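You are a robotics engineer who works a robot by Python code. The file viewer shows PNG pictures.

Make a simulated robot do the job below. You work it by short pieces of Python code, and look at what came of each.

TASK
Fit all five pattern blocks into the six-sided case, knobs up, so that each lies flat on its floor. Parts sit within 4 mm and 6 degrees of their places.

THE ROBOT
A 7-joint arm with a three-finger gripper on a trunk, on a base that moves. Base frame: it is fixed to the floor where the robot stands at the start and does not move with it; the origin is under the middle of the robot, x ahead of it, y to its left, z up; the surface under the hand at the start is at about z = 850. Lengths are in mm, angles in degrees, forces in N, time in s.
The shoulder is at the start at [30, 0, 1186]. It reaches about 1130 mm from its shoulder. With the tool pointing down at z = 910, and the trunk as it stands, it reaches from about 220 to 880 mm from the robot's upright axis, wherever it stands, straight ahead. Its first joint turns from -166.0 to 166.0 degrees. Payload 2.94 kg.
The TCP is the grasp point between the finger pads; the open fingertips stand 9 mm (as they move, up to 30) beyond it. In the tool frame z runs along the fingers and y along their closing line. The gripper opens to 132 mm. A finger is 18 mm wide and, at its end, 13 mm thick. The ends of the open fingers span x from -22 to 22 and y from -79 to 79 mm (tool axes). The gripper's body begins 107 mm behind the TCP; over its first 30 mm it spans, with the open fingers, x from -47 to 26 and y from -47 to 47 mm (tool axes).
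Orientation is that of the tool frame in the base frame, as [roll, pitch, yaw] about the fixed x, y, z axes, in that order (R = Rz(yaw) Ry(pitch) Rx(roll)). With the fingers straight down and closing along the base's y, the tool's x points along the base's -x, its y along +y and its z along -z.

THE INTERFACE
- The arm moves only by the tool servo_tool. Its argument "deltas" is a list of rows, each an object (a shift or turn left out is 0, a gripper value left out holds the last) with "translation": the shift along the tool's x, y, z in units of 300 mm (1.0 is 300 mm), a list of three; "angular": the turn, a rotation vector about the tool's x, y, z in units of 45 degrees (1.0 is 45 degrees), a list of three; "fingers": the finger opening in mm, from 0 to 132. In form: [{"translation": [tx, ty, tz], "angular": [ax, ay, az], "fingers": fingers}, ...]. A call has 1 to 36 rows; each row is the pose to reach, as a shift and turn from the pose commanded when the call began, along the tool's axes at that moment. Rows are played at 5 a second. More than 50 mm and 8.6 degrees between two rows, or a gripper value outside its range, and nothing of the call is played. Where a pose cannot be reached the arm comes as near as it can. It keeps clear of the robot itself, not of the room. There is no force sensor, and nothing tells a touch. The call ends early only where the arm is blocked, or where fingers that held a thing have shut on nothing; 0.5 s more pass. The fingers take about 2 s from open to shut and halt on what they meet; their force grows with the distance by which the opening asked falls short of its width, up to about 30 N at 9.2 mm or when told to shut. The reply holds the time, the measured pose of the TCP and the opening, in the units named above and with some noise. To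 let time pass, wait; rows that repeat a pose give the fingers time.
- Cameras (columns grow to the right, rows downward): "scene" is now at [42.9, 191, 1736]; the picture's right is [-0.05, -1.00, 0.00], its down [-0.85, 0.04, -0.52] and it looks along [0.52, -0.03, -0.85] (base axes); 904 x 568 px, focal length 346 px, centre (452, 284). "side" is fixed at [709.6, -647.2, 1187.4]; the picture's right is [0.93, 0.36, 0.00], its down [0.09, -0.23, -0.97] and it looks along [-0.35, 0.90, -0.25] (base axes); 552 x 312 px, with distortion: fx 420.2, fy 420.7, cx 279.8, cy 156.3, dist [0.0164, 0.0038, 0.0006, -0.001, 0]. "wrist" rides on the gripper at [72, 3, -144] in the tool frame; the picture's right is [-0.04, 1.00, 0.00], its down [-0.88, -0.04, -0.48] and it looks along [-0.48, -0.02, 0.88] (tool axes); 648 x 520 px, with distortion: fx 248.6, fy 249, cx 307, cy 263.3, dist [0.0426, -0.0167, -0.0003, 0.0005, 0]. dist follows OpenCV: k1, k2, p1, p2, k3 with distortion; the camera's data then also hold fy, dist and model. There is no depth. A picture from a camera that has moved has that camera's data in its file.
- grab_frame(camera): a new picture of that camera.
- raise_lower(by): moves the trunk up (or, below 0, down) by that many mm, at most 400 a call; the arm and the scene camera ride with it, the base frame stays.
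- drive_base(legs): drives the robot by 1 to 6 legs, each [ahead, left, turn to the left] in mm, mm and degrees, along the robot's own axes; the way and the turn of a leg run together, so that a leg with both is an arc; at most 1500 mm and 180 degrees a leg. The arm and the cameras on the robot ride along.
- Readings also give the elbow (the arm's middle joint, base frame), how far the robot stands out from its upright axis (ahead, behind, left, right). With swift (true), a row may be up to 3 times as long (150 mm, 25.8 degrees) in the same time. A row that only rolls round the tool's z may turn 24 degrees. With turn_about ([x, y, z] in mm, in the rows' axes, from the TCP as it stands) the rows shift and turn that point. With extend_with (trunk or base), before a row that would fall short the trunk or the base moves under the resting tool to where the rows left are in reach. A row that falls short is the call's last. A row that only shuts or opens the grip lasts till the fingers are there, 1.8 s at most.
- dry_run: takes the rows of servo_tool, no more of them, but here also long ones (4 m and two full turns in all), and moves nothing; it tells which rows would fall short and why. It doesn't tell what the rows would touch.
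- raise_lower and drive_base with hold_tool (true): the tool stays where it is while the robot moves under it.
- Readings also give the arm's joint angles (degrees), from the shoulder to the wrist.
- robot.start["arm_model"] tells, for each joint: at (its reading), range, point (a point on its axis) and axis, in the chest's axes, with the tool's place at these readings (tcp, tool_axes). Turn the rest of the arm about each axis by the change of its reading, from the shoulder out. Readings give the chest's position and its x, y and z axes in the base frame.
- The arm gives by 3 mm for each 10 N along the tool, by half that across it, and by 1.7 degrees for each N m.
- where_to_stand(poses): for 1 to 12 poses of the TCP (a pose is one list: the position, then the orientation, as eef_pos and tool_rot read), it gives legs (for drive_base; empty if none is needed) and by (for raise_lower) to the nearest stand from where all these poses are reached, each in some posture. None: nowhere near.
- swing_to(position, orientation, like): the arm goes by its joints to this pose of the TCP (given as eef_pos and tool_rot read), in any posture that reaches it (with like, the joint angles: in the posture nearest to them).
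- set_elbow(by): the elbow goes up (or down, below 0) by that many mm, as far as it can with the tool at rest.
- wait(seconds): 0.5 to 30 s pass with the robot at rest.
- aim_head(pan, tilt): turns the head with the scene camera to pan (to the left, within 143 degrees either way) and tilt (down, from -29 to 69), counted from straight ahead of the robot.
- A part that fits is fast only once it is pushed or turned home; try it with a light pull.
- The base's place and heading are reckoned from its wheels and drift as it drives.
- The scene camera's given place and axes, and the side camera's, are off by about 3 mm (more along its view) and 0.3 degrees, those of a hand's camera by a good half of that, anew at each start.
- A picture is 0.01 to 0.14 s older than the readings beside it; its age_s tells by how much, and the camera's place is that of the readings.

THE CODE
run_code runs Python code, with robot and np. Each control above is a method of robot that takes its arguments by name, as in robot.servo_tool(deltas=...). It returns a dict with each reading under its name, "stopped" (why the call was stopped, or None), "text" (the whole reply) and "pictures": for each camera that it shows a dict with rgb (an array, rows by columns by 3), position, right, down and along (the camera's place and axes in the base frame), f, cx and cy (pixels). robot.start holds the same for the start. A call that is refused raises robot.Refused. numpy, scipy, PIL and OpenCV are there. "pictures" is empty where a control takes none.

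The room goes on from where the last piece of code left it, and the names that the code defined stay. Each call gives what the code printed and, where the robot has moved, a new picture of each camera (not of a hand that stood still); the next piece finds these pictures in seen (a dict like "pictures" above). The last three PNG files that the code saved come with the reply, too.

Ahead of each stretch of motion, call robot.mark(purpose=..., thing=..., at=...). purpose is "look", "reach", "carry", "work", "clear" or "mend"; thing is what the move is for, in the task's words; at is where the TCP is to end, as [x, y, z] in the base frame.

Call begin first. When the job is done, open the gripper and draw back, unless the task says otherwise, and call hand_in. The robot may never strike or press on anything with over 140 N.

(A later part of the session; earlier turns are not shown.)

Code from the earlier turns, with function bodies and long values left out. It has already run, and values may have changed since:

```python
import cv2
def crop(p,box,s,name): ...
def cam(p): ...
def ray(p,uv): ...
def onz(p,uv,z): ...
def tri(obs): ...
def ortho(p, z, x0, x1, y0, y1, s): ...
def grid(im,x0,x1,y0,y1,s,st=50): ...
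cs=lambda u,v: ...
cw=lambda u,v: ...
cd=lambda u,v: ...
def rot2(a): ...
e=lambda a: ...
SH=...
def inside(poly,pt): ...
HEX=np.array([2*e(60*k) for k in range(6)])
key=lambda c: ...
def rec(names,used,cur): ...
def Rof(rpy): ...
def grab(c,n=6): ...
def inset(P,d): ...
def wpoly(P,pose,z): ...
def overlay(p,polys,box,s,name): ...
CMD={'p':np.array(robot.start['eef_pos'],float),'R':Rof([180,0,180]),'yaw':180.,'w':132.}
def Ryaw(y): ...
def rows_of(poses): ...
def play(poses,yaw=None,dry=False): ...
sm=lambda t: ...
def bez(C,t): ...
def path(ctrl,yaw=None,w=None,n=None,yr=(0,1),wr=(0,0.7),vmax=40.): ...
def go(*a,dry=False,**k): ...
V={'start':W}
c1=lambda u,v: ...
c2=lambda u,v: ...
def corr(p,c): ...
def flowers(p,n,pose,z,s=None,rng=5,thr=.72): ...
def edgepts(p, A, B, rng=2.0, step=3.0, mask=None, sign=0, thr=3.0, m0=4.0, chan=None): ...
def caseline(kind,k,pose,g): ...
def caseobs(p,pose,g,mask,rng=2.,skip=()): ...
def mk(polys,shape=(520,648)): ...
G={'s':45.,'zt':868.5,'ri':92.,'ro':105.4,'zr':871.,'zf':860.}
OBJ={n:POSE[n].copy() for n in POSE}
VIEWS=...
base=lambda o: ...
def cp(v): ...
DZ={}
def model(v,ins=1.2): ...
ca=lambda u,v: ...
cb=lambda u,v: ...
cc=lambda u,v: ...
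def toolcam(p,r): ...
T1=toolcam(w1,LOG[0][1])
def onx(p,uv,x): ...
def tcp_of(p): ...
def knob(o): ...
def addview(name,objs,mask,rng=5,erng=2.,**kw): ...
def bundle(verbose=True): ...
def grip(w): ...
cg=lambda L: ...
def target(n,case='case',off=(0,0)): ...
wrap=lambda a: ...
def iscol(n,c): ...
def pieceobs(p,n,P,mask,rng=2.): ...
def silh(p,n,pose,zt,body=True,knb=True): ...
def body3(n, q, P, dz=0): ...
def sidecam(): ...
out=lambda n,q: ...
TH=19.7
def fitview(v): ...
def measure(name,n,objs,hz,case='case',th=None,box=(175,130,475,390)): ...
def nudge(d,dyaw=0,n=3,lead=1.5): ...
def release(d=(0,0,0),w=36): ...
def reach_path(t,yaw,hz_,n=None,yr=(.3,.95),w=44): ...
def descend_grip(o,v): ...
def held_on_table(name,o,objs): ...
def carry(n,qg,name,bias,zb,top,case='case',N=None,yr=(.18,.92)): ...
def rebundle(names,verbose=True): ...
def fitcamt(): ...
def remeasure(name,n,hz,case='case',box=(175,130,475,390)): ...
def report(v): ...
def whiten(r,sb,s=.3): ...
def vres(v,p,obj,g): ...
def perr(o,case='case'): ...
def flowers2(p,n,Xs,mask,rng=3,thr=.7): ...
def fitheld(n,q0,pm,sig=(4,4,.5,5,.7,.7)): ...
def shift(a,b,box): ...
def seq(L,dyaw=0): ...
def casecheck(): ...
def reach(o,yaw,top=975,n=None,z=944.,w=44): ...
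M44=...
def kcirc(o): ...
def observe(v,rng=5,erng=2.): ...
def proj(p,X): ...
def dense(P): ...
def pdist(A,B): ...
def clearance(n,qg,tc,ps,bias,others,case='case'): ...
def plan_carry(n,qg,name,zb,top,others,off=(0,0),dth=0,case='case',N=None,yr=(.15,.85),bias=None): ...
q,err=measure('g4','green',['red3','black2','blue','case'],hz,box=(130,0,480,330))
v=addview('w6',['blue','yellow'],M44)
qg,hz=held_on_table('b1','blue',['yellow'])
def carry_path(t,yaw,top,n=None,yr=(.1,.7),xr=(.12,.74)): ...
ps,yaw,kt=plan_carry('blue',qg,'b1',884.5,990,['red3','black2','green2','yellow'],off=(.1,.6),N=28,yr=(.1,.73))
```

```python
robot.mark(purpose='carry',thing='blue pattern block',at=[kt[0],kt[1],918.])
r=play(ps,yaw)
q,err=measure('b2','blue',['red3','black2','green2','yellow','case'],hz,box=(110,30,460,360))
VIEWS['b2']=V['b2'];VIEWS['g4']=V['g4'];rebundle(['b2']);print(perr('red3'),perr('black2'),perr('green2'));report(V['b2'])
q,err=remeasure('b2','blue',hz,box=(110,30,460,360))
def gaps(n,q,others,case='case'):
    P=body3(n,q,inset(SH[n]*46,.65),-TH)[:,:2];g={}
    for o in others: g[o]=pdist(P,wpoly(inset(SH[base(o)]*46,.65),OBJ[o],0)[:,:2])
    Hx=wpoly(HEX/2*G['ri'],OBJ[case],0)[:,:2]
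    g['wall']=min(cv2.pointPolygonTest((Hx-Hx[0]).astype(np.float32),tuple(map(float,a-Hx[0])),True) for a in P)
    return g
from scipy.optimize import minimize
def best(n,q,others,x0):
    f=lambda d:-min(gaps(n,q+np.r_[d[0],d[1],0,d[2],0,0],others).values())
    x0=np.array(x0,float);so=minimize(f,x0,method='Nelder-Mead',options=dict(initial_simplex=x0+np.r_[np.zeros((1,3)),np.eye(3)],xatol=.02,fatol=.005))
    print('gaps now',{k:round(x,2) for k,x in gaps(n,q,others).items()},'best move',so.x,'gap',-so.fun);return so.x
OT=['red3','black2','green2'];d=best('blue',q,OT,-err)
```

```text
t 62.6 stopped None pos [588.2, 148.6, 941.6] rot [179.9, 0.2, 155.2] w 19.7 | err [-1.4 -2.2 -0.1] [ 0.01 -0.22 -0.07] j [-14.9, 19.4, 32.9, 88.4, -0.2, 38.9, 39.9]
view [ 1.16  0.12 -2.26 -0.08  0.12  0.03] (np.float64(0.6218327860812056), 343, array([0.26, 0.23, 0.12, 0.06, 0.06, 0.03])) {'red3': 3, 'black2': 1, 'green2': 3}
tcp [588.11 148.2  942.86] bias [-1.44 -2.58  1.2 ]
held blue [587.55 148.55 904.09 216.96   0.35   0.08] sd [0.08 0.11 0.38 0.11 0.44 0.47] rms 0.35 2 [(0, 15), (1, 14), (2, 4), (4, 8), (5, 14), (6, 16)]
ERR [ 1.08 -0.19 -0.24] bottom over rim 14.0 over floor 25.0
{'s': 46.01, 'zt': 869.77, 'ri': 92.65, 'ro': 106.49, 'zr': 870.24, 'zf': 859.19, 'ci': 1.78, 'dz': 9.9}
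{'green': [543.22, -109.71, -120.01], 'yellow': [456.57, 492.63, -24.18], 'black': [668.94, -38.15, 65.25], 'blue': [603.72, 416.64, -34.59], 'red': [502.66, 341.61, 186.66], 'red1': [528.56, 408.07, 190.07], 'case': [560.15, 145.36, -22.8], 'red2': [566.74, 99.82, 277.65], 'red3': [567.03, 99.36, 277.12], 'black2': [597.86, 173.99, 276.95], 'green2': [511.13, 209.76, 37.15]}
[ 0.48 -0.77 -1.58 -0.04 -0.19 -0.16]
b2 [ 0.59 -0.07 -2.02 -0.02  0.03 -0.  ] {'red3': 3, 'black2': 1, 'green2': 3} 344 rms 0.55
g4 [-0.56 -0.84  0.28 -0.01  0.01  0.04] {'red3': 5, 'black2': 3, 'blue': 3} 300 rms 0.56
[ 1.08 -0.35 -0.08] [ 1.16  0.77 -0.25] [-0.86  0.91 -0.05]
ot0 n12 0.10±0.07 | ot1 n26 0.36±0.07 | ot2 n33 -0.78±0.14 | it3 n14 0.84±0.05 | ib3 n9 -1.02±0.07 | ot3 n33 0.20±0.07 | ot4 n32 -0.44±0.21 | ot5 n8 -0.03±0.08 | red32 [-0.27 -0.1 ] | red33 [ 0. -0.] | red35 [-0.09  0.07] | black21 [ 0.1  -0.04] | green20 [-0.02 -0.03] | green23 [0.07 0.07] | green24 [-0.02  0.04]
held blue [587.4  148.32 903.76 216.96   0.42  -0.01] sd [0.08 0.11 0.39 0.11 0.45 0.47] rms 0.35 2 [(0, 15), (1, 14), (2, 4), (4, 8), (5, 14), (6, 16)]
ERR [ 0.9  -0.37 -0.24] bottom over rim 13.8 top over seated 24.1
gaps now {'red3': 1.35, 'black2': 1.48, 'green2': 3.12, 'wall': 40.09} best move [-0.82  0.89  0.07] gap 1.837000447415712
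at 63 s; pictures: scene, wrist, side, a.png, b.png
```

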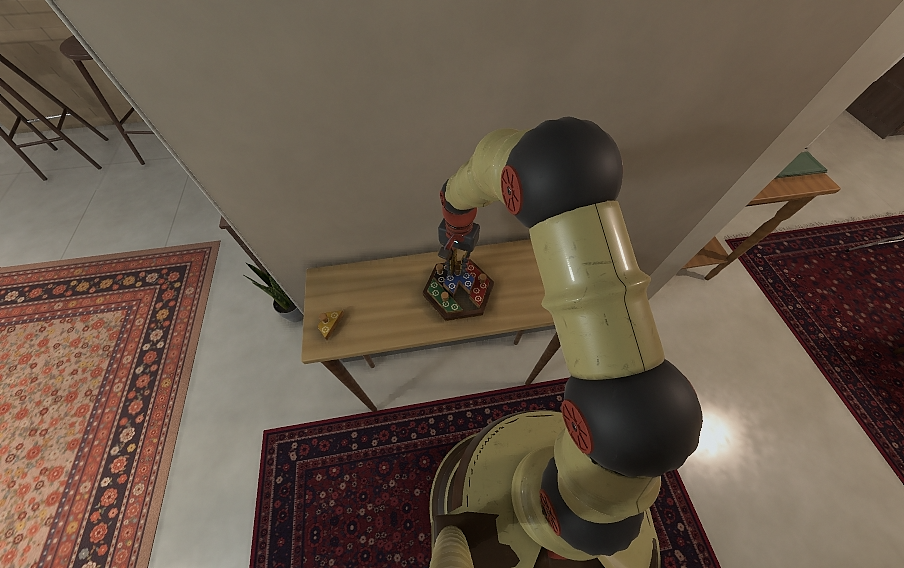

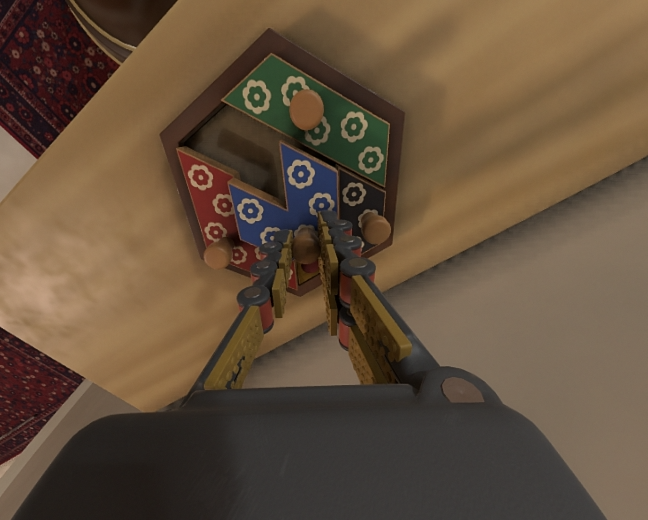

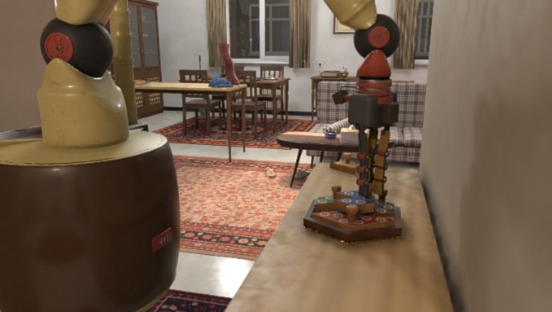

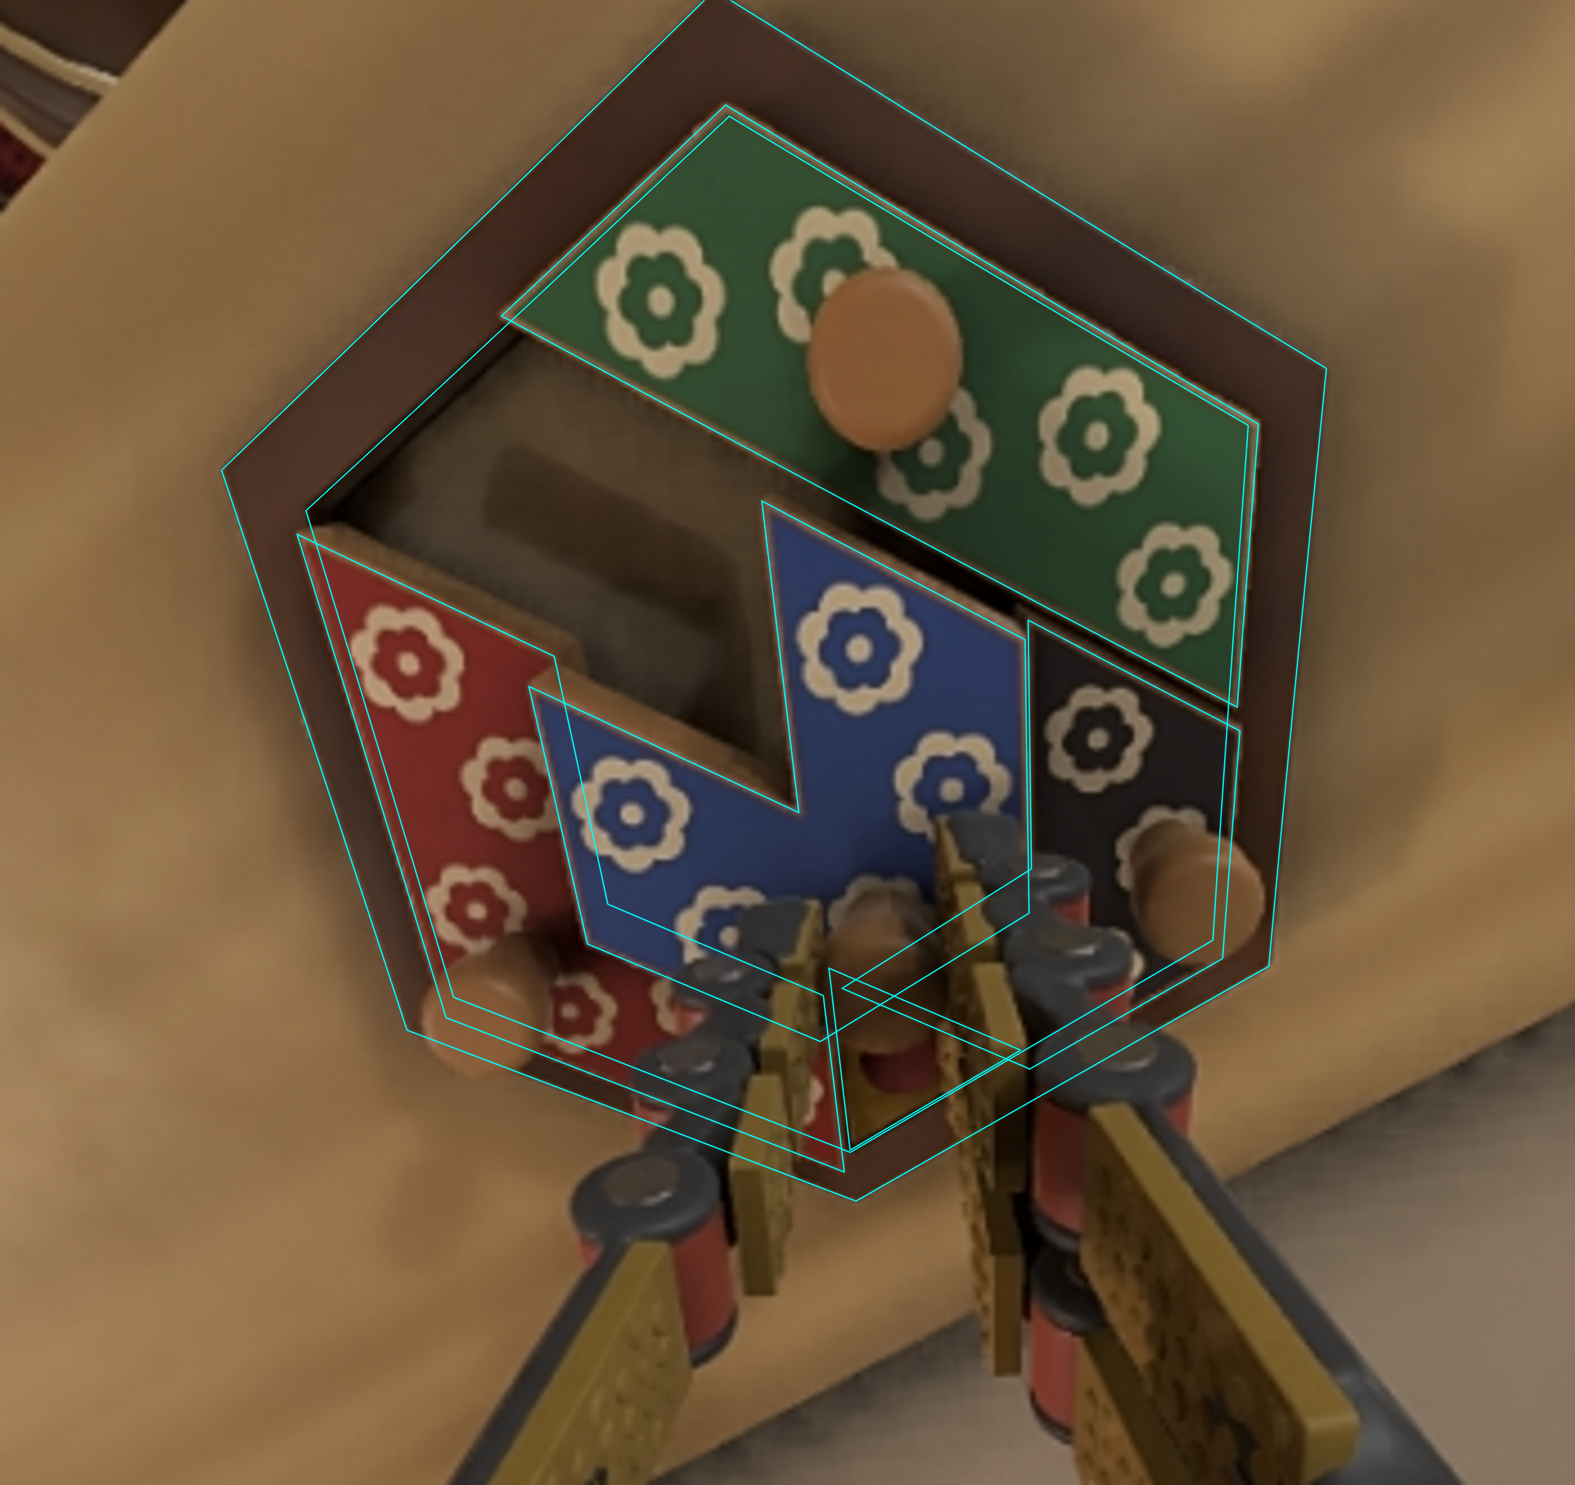

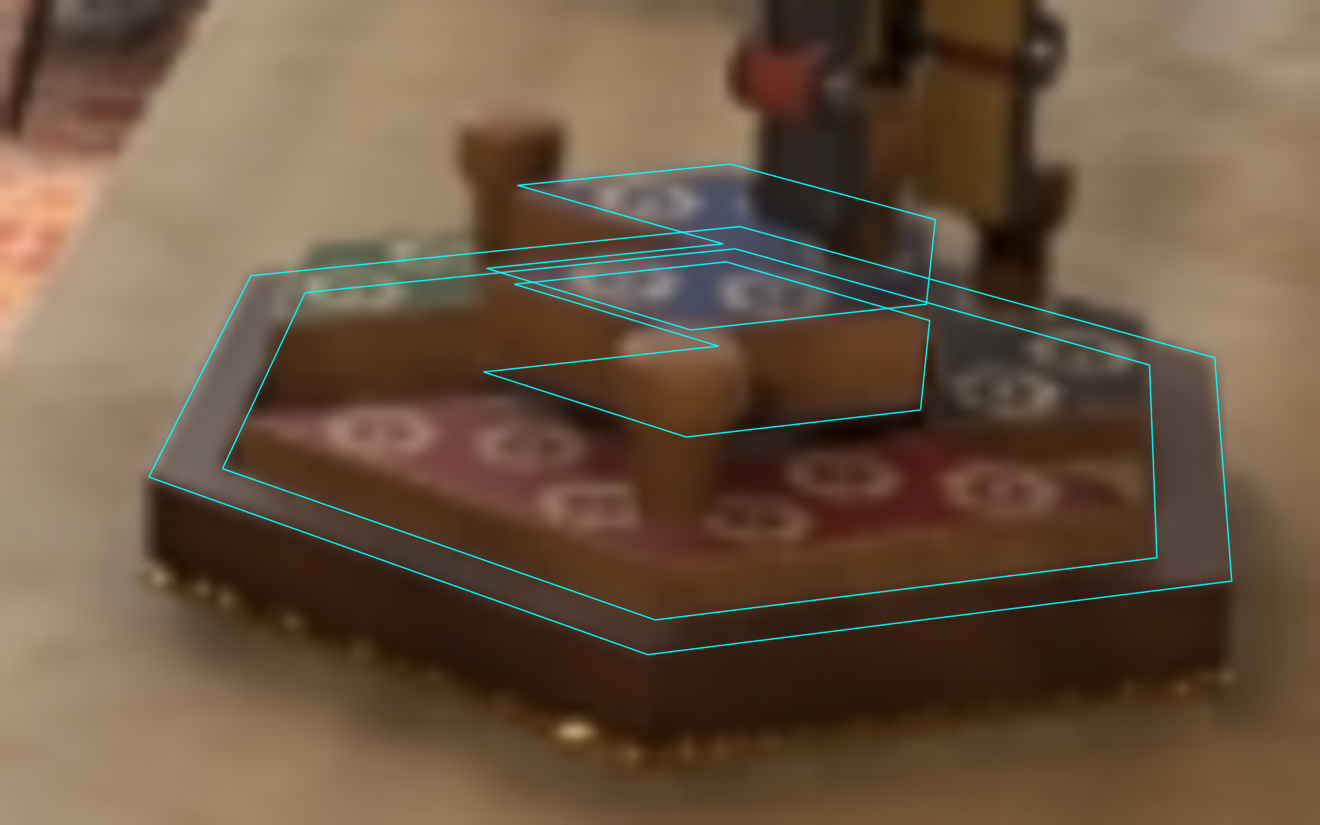

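```python
r=seq([(-.6,.5,-.8),(-.6,.5,-3.5),(-.6,.5,-7.5),(-.6,.5,-11)],.1)
ALL=['red3','black2','green2','case']
q,err=measure('b3','blue',ALL,hz,box=(110,30,460,360));print(gaps('blue',q,OT),'top over seated',q[2]-G['zt']-G['dz'],rot2(-OBJ['case'][2])@err[:2])
```

```text
t 63.7 stopped None pos [588.9, 149.5, 929.9] rot [179.9, 0.2, 155.2] w 19.7 | err [-0.1 -1.8 -0.8] [ 0.01 -0.22 -0.17] j [-15.0, 20.2, 33.3, 88.1, -0.2, 37.9, 40.0]
view [-0.62 -1.28 -0.53 -0.    0.07 -0.05] (np.float64(0.5238932433995224), 344, array([0.23, 0.21, 0.1 , 0.06, 0.05, 0.03])) {'red3': 3, 'black2': 1, 'green2': 3}
tcp [587.93 149.06 931.53] bias [-1.03 -2.23  0.87]
held blue [587.48 149.39 892.63 216.94   0.38  -0.09] sd [0.08 0.1  0.4  0.11 0.45 0.47] rms 0.35 2 [(0, 15), (1, 14), (2, 4), (4, 8), (5, 14), (6, 16)]
ERR [ 0.98  0.7  -0.26] bottom over rim 2.7 over floor 13.7
{'red3': 2.3608946148774117, 'black2': 1.2450567135635568, 'green2': 2.3296867585368135, 'wall': 39.68852103054179} top over seated 12.954710577007216 [0.64 1.02]
at 64 s; pictures: scene, wrist, side, a.png, b.png
```

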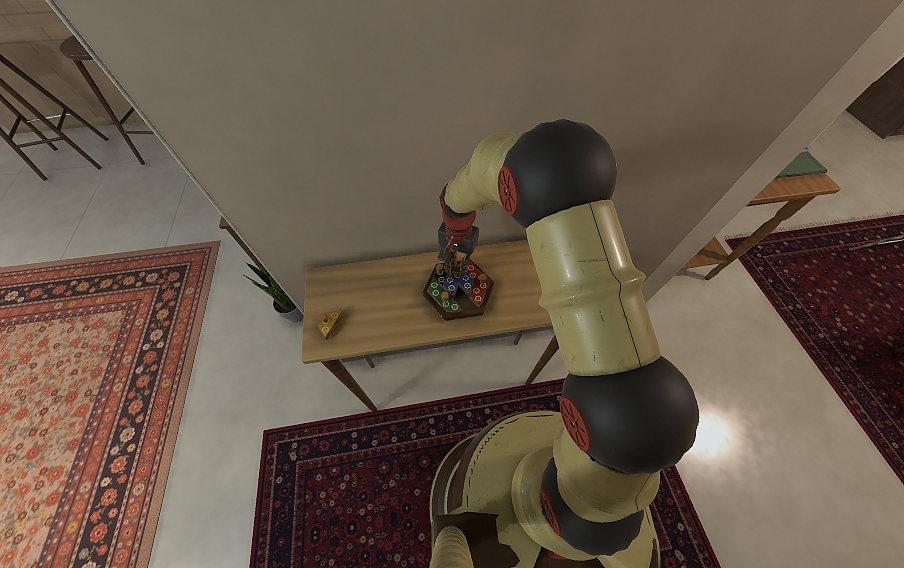

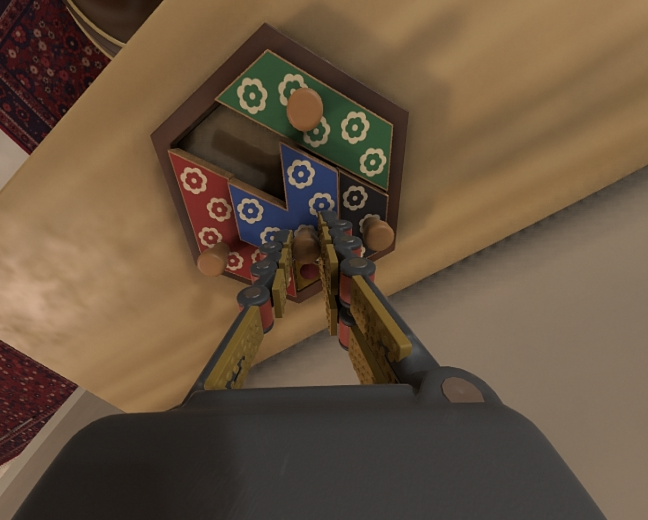

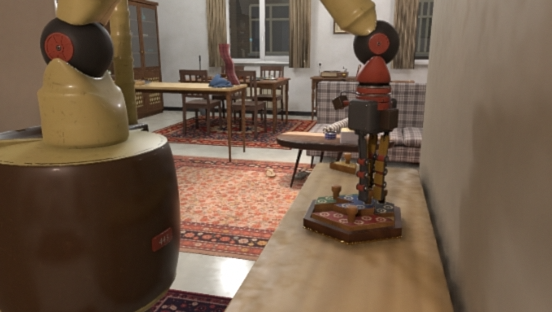

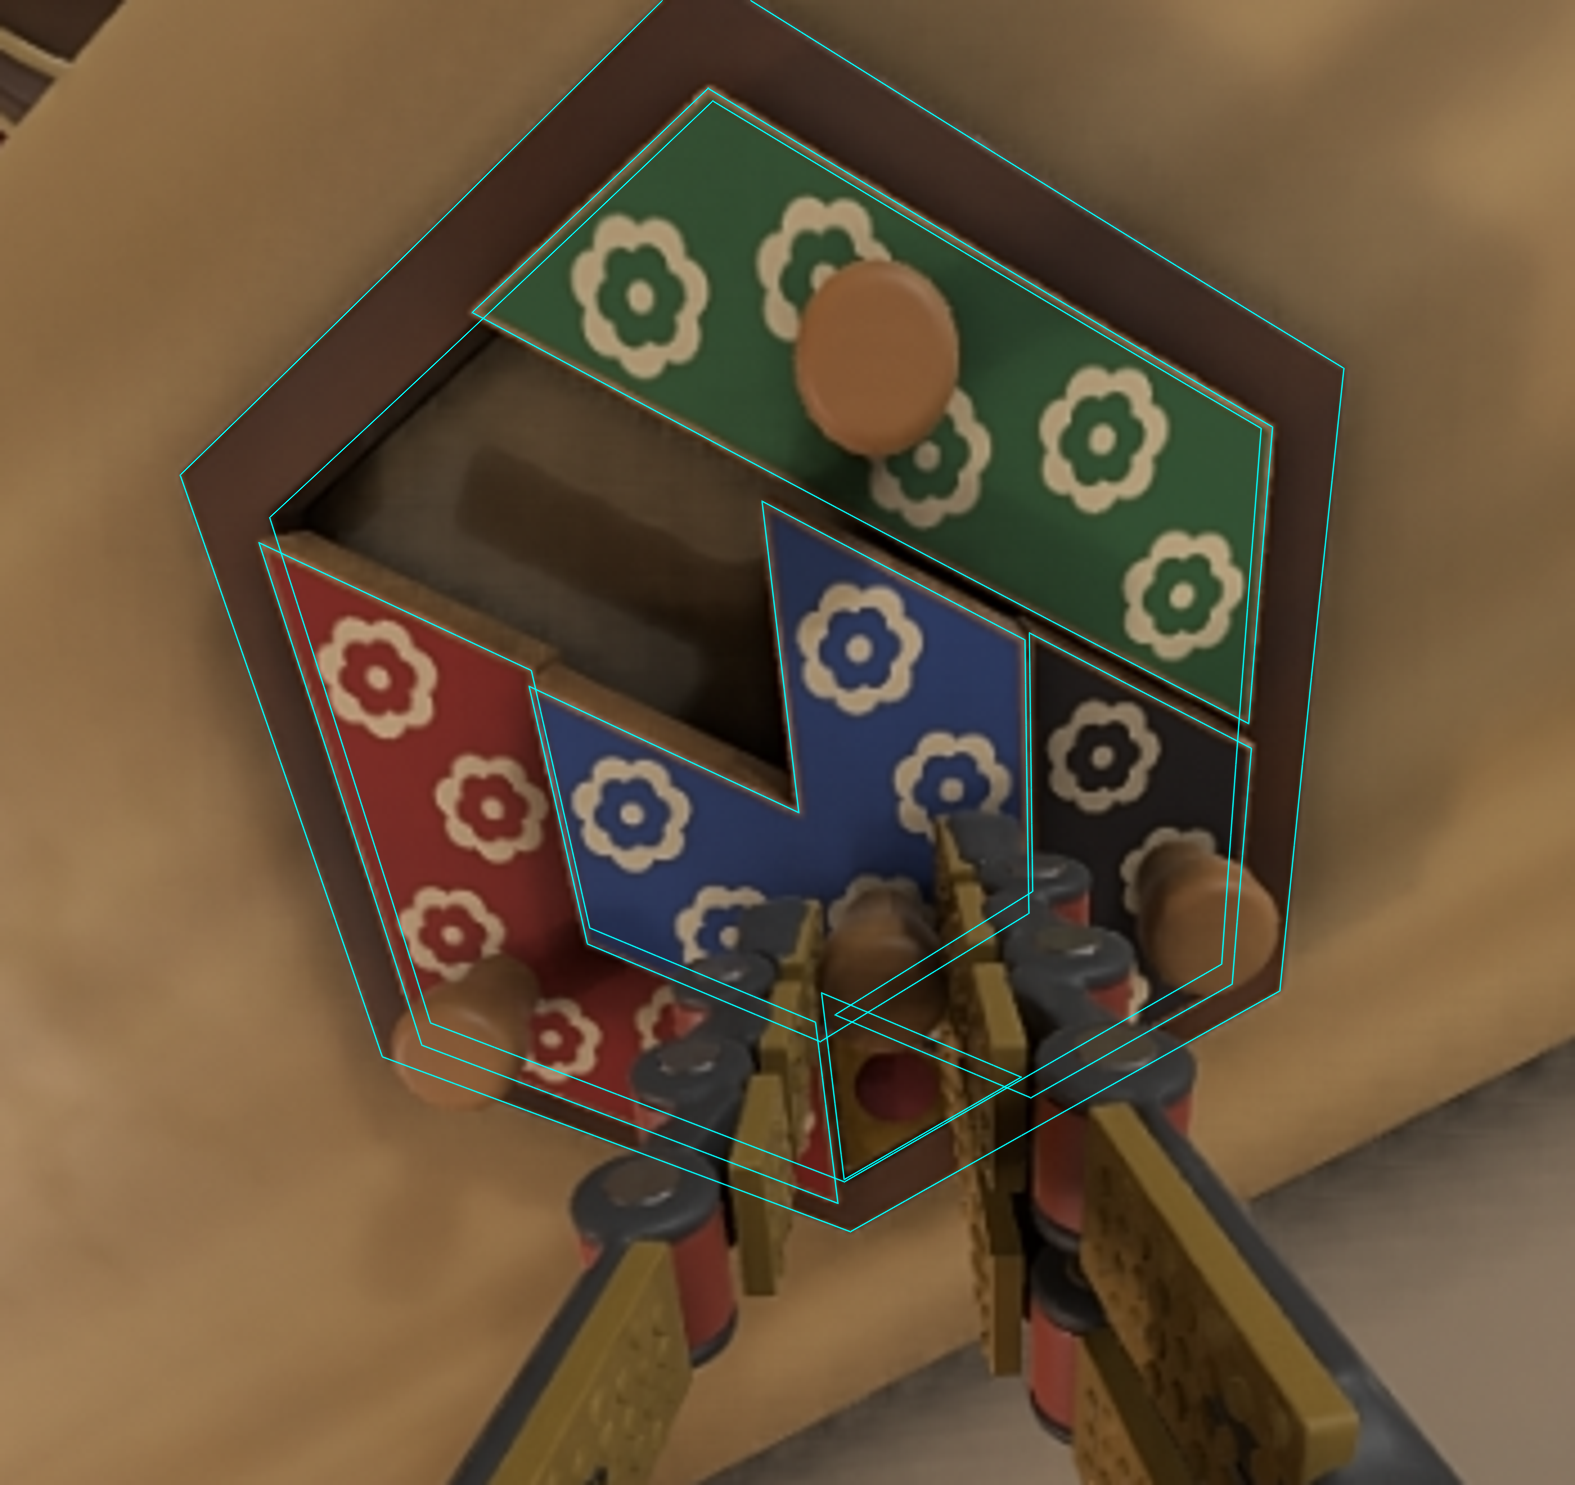

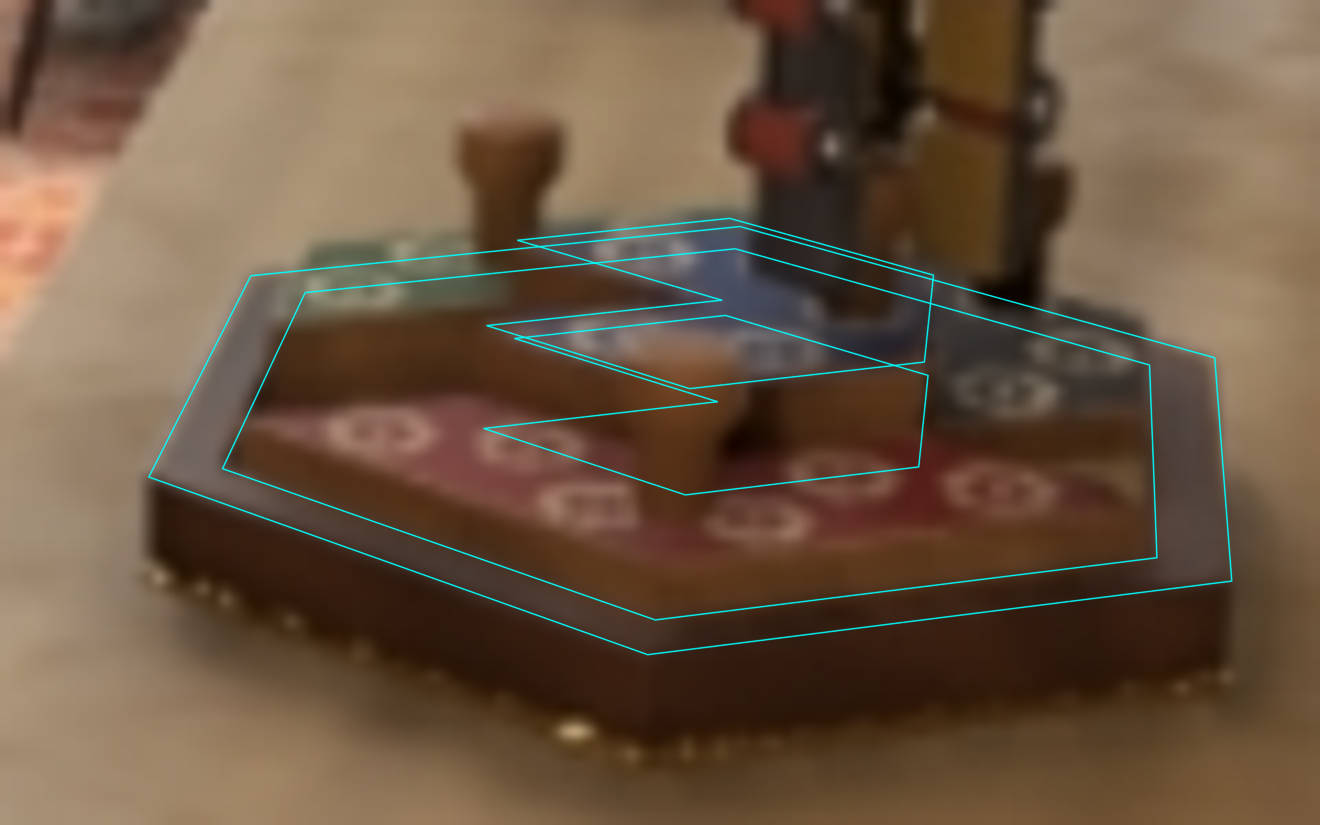

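```python
r=seq([(-.7,0,-1.5),(-.7,0,-5.5),(-.2,-.1,-9.5),(.7,-.2,-12),(.7,-.2,-13.2)],.1)
q,err=measure('b4','blue',ALL,hz,box=(110,10,460,340));print(gaps('blue',q,OT),'top over seated',q[2]-G['zt']-G['dz'],rot2(-OBJ['case'][2])@err[:2])
```

```text
t 65.0 stopped None pos [586.9, 149.0, 917.8] rot [179.8, 0.2, 155.2] w 19.7 | err [-2.8 -2.1  0.3] [ 0.1  -0.27 -0.27] j [-15.0, 21.1, 33.9, 87.8, 0.0, 36.7, 39.8]
view [ 0.95 -0.31 -0.3   0.05  0.08  0.  ] (np.float64(0.506507868781657), 354, array([0.2 , 0.18, 0.09, 0.05, 0.05, 0.03])) {'red3': 3, 'black2': 1, 'green2': 3}
tcp [587.42 148.98 919.31] bias [-2.24 -2.11  1.85]
held blue [586.96 149.43 880.22 216.91   0.71   0.08] sd [0.08 0.11 0.44 0.11 0.49 0.48] rms 0.36 2 [(0, 15), (1, 14), (2, 4), (4, 8), (5, 14), (6, 16)]
ERR [ 0.47  0.74 -0.28] bottom over rim -9.7 over floor 1.3
{'red3': 2.2822361935679853, 'black2': 1.372830763406167, 'green2': 1.8415448909447723, 'wall': 39.752309046419164} top over seated 0.5476340056207327 [0.15 0.86]
at 65 s; pictures: scene, wrist, side, a.png, b.png
```

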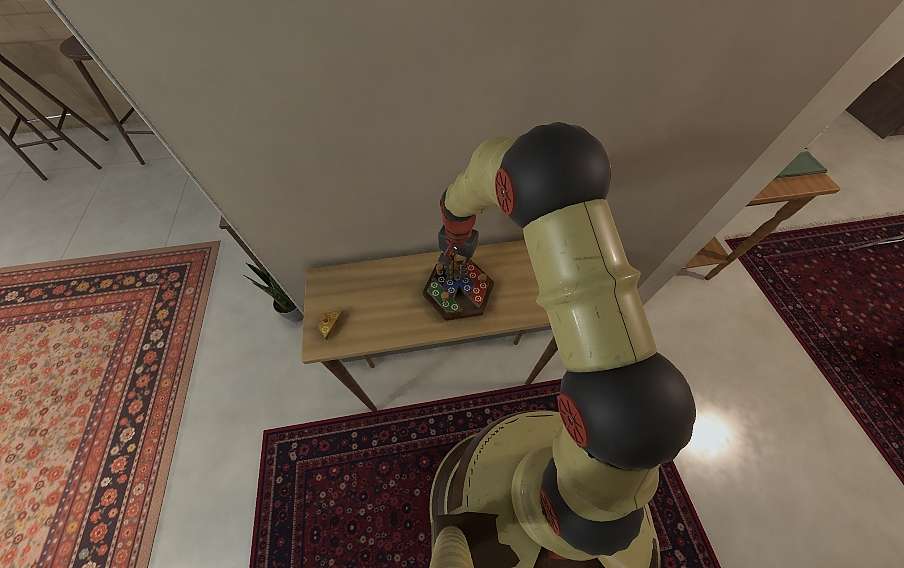

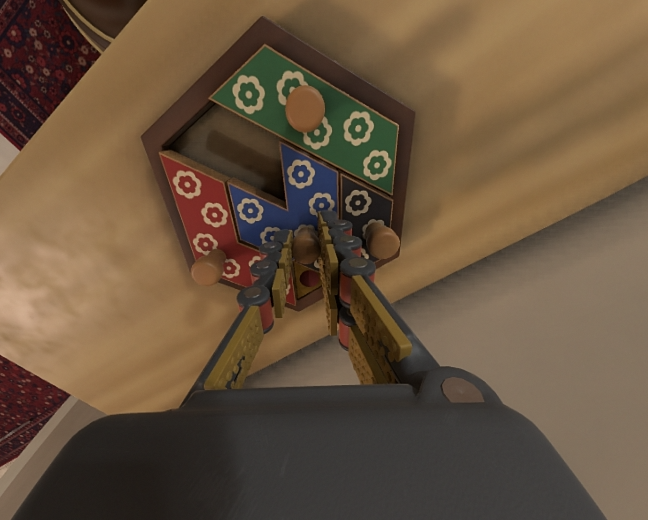

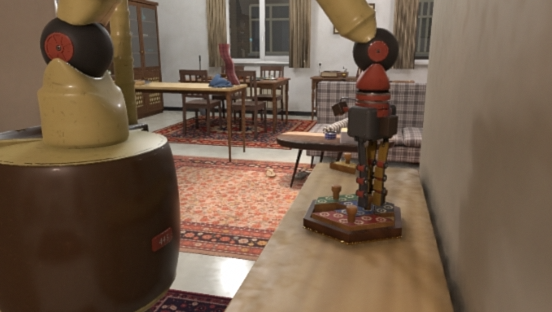

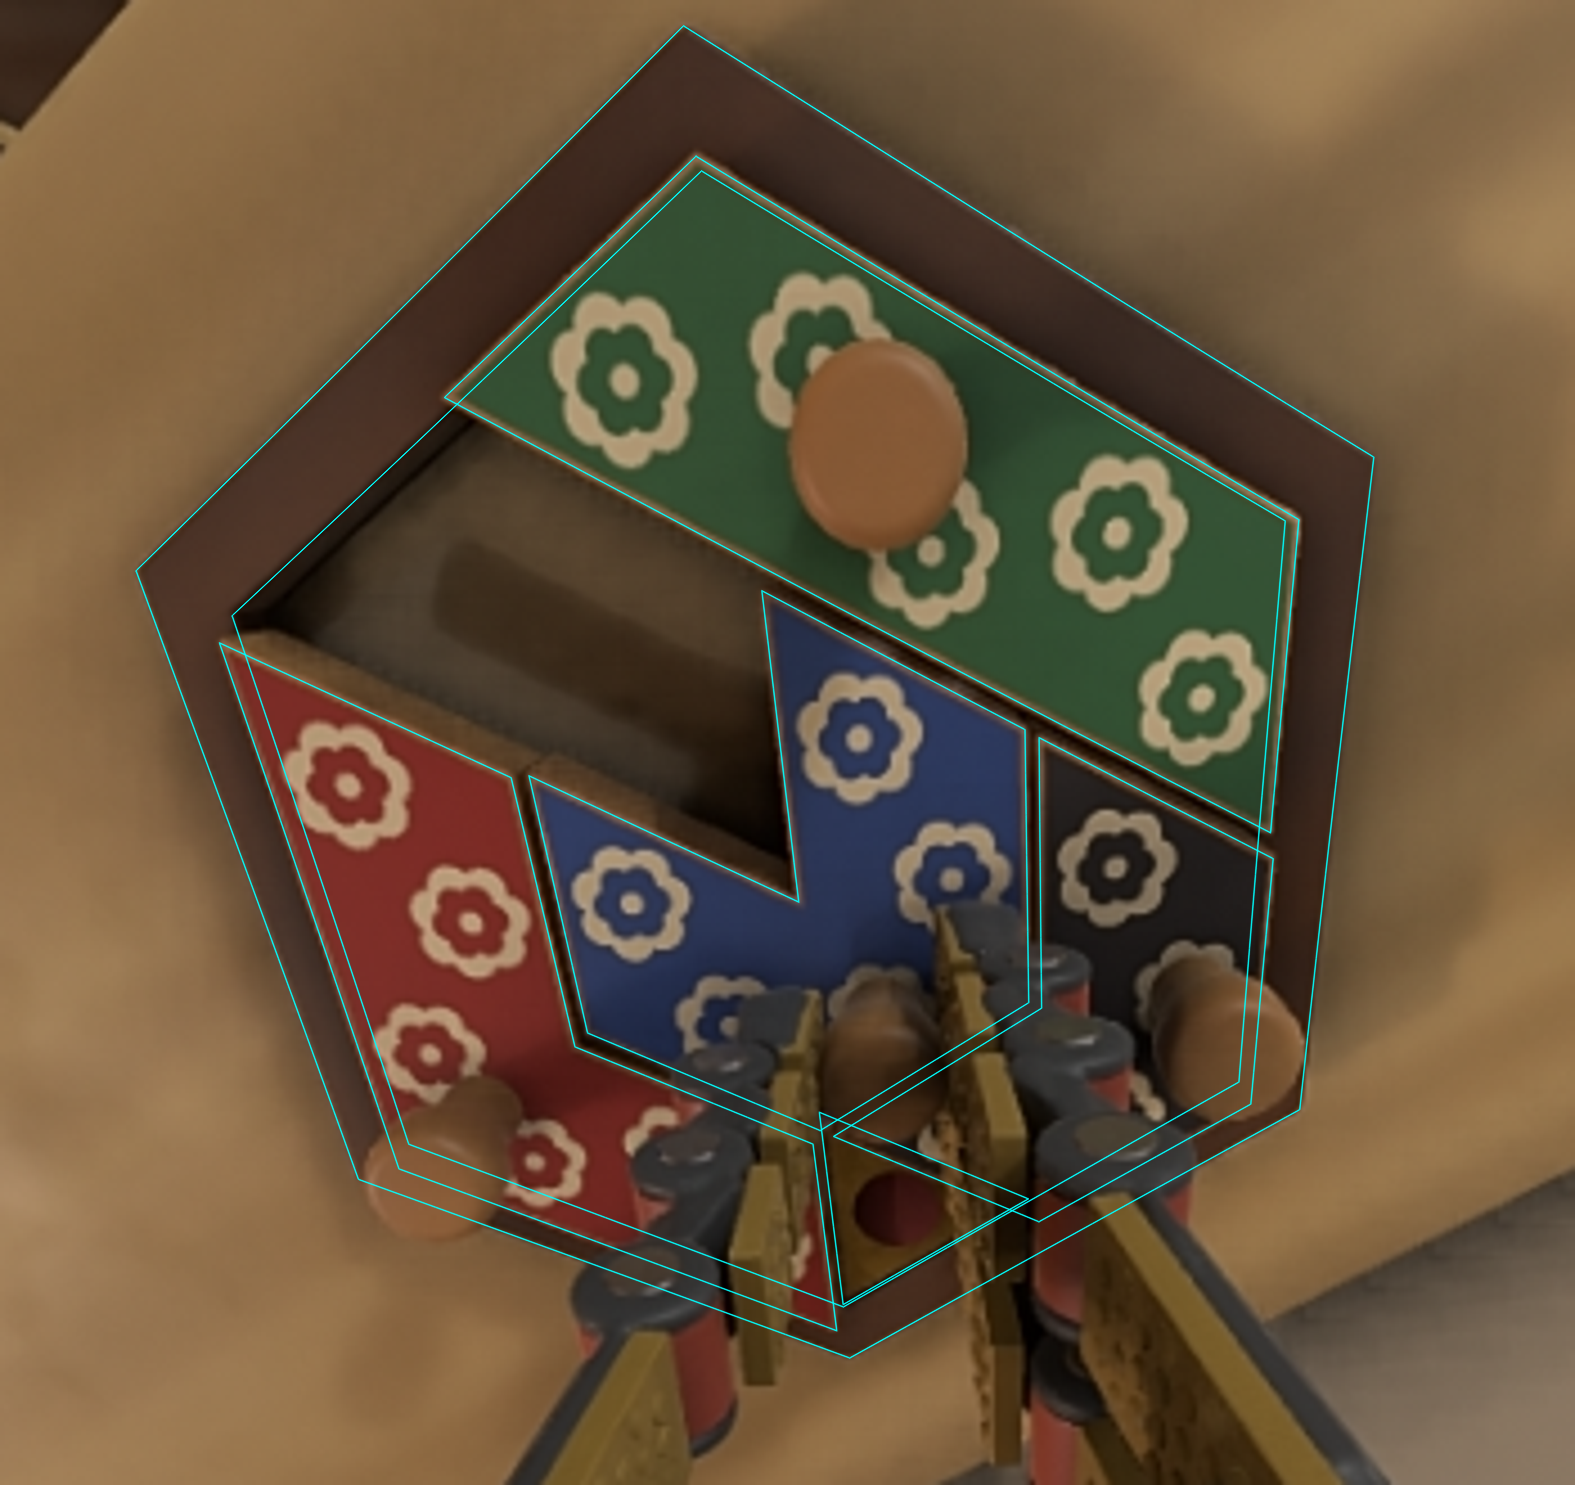

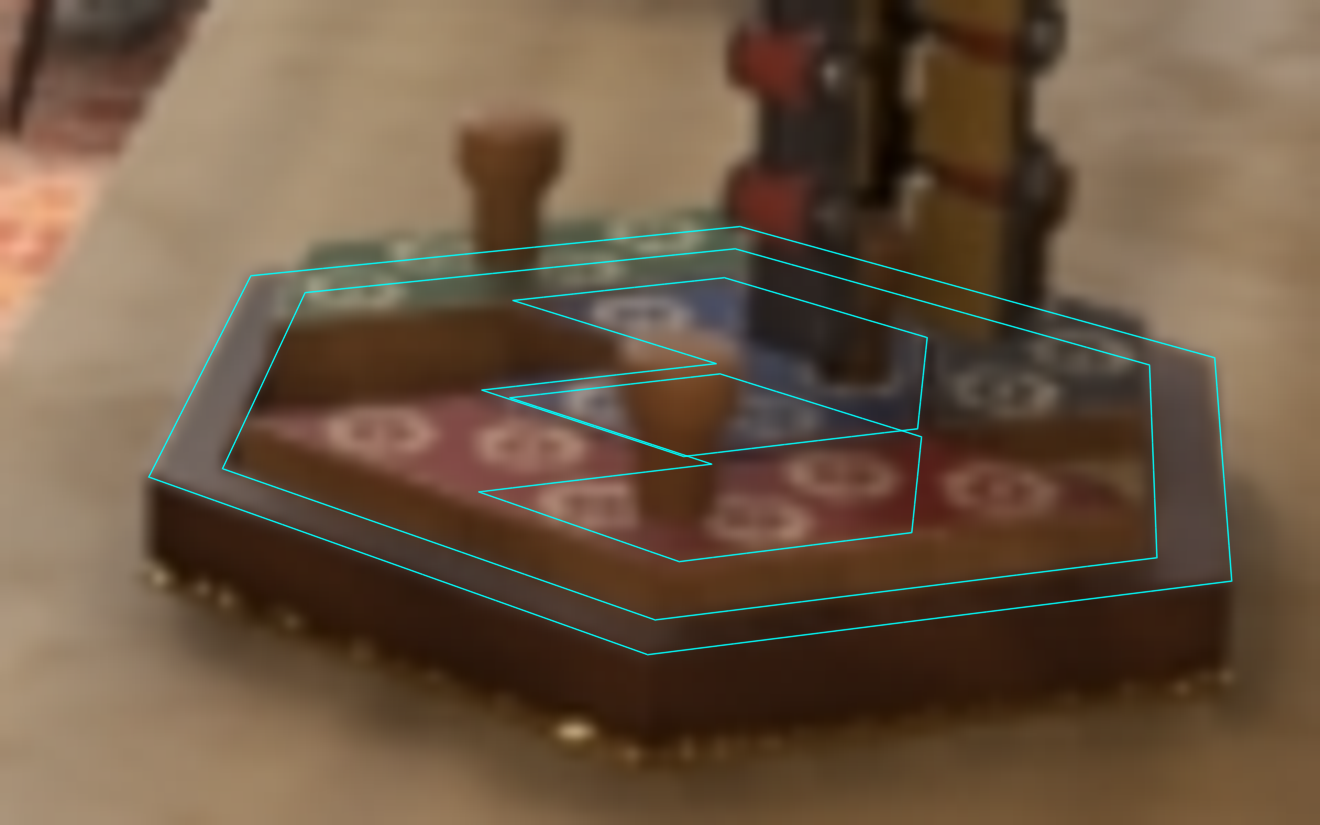

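```python
r=seq([(1.3,-.2,-.3)])
robot.mark(purpose='clear',thing='blue pattern block',at=[588,149,965])
r=release(w=31)
k=knob('yellow');ps,yaw=carry_path(np.r_[k,944.]-np.array([-2.7,-1.1,.3]),215,966,n=20,yr=(.22,.95),xr=(.2,.97))
print(np.array([q_[0] for q_ in ps])[:8])
ps=[(p_,R_,44 if i>=8 else None) for i,(p_,R_,_) in enumerate(ps)]
assert play(ps,dry=True)['text'].startswith('every')
robot.mark(purpose='reach',thing='yellow pattern block',at=[k[0],k[1],908.5])
r=play(ps,yaw)
OBJ['blue2']=target('blue')+np.array([1.3,.6,0]);DZ['blue2']=G['dz']
v=addview('w7',['yellow'],M44);print(fitview(v),v['c'],{o:len(F) for o,F in v['fl'].items()});report(v)
print(tcp_of(cp(v))[0]-CMD['p'],knob('yellow'))
overlay(cp(v),model(v,.65)+[kcirc('yellow')],(200,140,420,320),6,'a.png');crop(casecheck(),(290,175,410,250),11,'b.png')
```

```text
t 65.6 stopped None pos [588.3, 149.2, 916.8] rot [-179.9, 0.0, 155.7] w 19.7 | err [-2.7 -1.7 -0.4] [-0.09  0.04  0.23] j [-14.9, 21.6, 33.7, 87.3, 0.0, 37.2, 39.2]
t 66.4 stopped None pos [588.9, 149.1, 915.3] rot [-179.8, 0.0, 155.7] w 30.7 | err [-2.1 -1.8 -1.9] [-0.18  0.08  0.23] j [-14.9, 21.6, 33.8, 87.4, -0.1, 37.1, 39.3]
[[590.96 150.88 919.72]
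 [590.96 150.88 926.37]
 [590.96 150.88 935.53]
 [590.96 150.88 945.63]
 [589.5  155.33 955.11]
 [585.38 167.85 962.38]
 [578.99 187.25 965.89]
 [570.74 212.31 966.  ]]
t 70.7 stopped None pos [468.5, 516.1, 944.3] rot [-179.9, -0.2, -145.1] w 43.6 | err [-1.6 -1.9  0.6] [-0.2   0.11 -0.1 ] j [-49.7, 32.7, 26.4, 72.1, -0.2, 48.6, 14.9]
(np.float64(0.6217372826794978), 57, array([0.37, 0.38, 0.46, 0.09, 0.09, 0.07])) [-0.06  0.07  1.85  0.01  0.01 -0.01] {'yellow': 2}
yellow0 [-0.01  0.02] | yellow2 [-0.03 -0.  ]
[-1.32 -0.87  1.24] [467.44 516.86]
case shift in side picture (0.999, array([-0.01, -0.02], dtype=float32)) (0.997, array([ 0.04, -0.  ], dtype=float32))
at 71 s; pictures: scene, wrist, side, a.png, b.png
```

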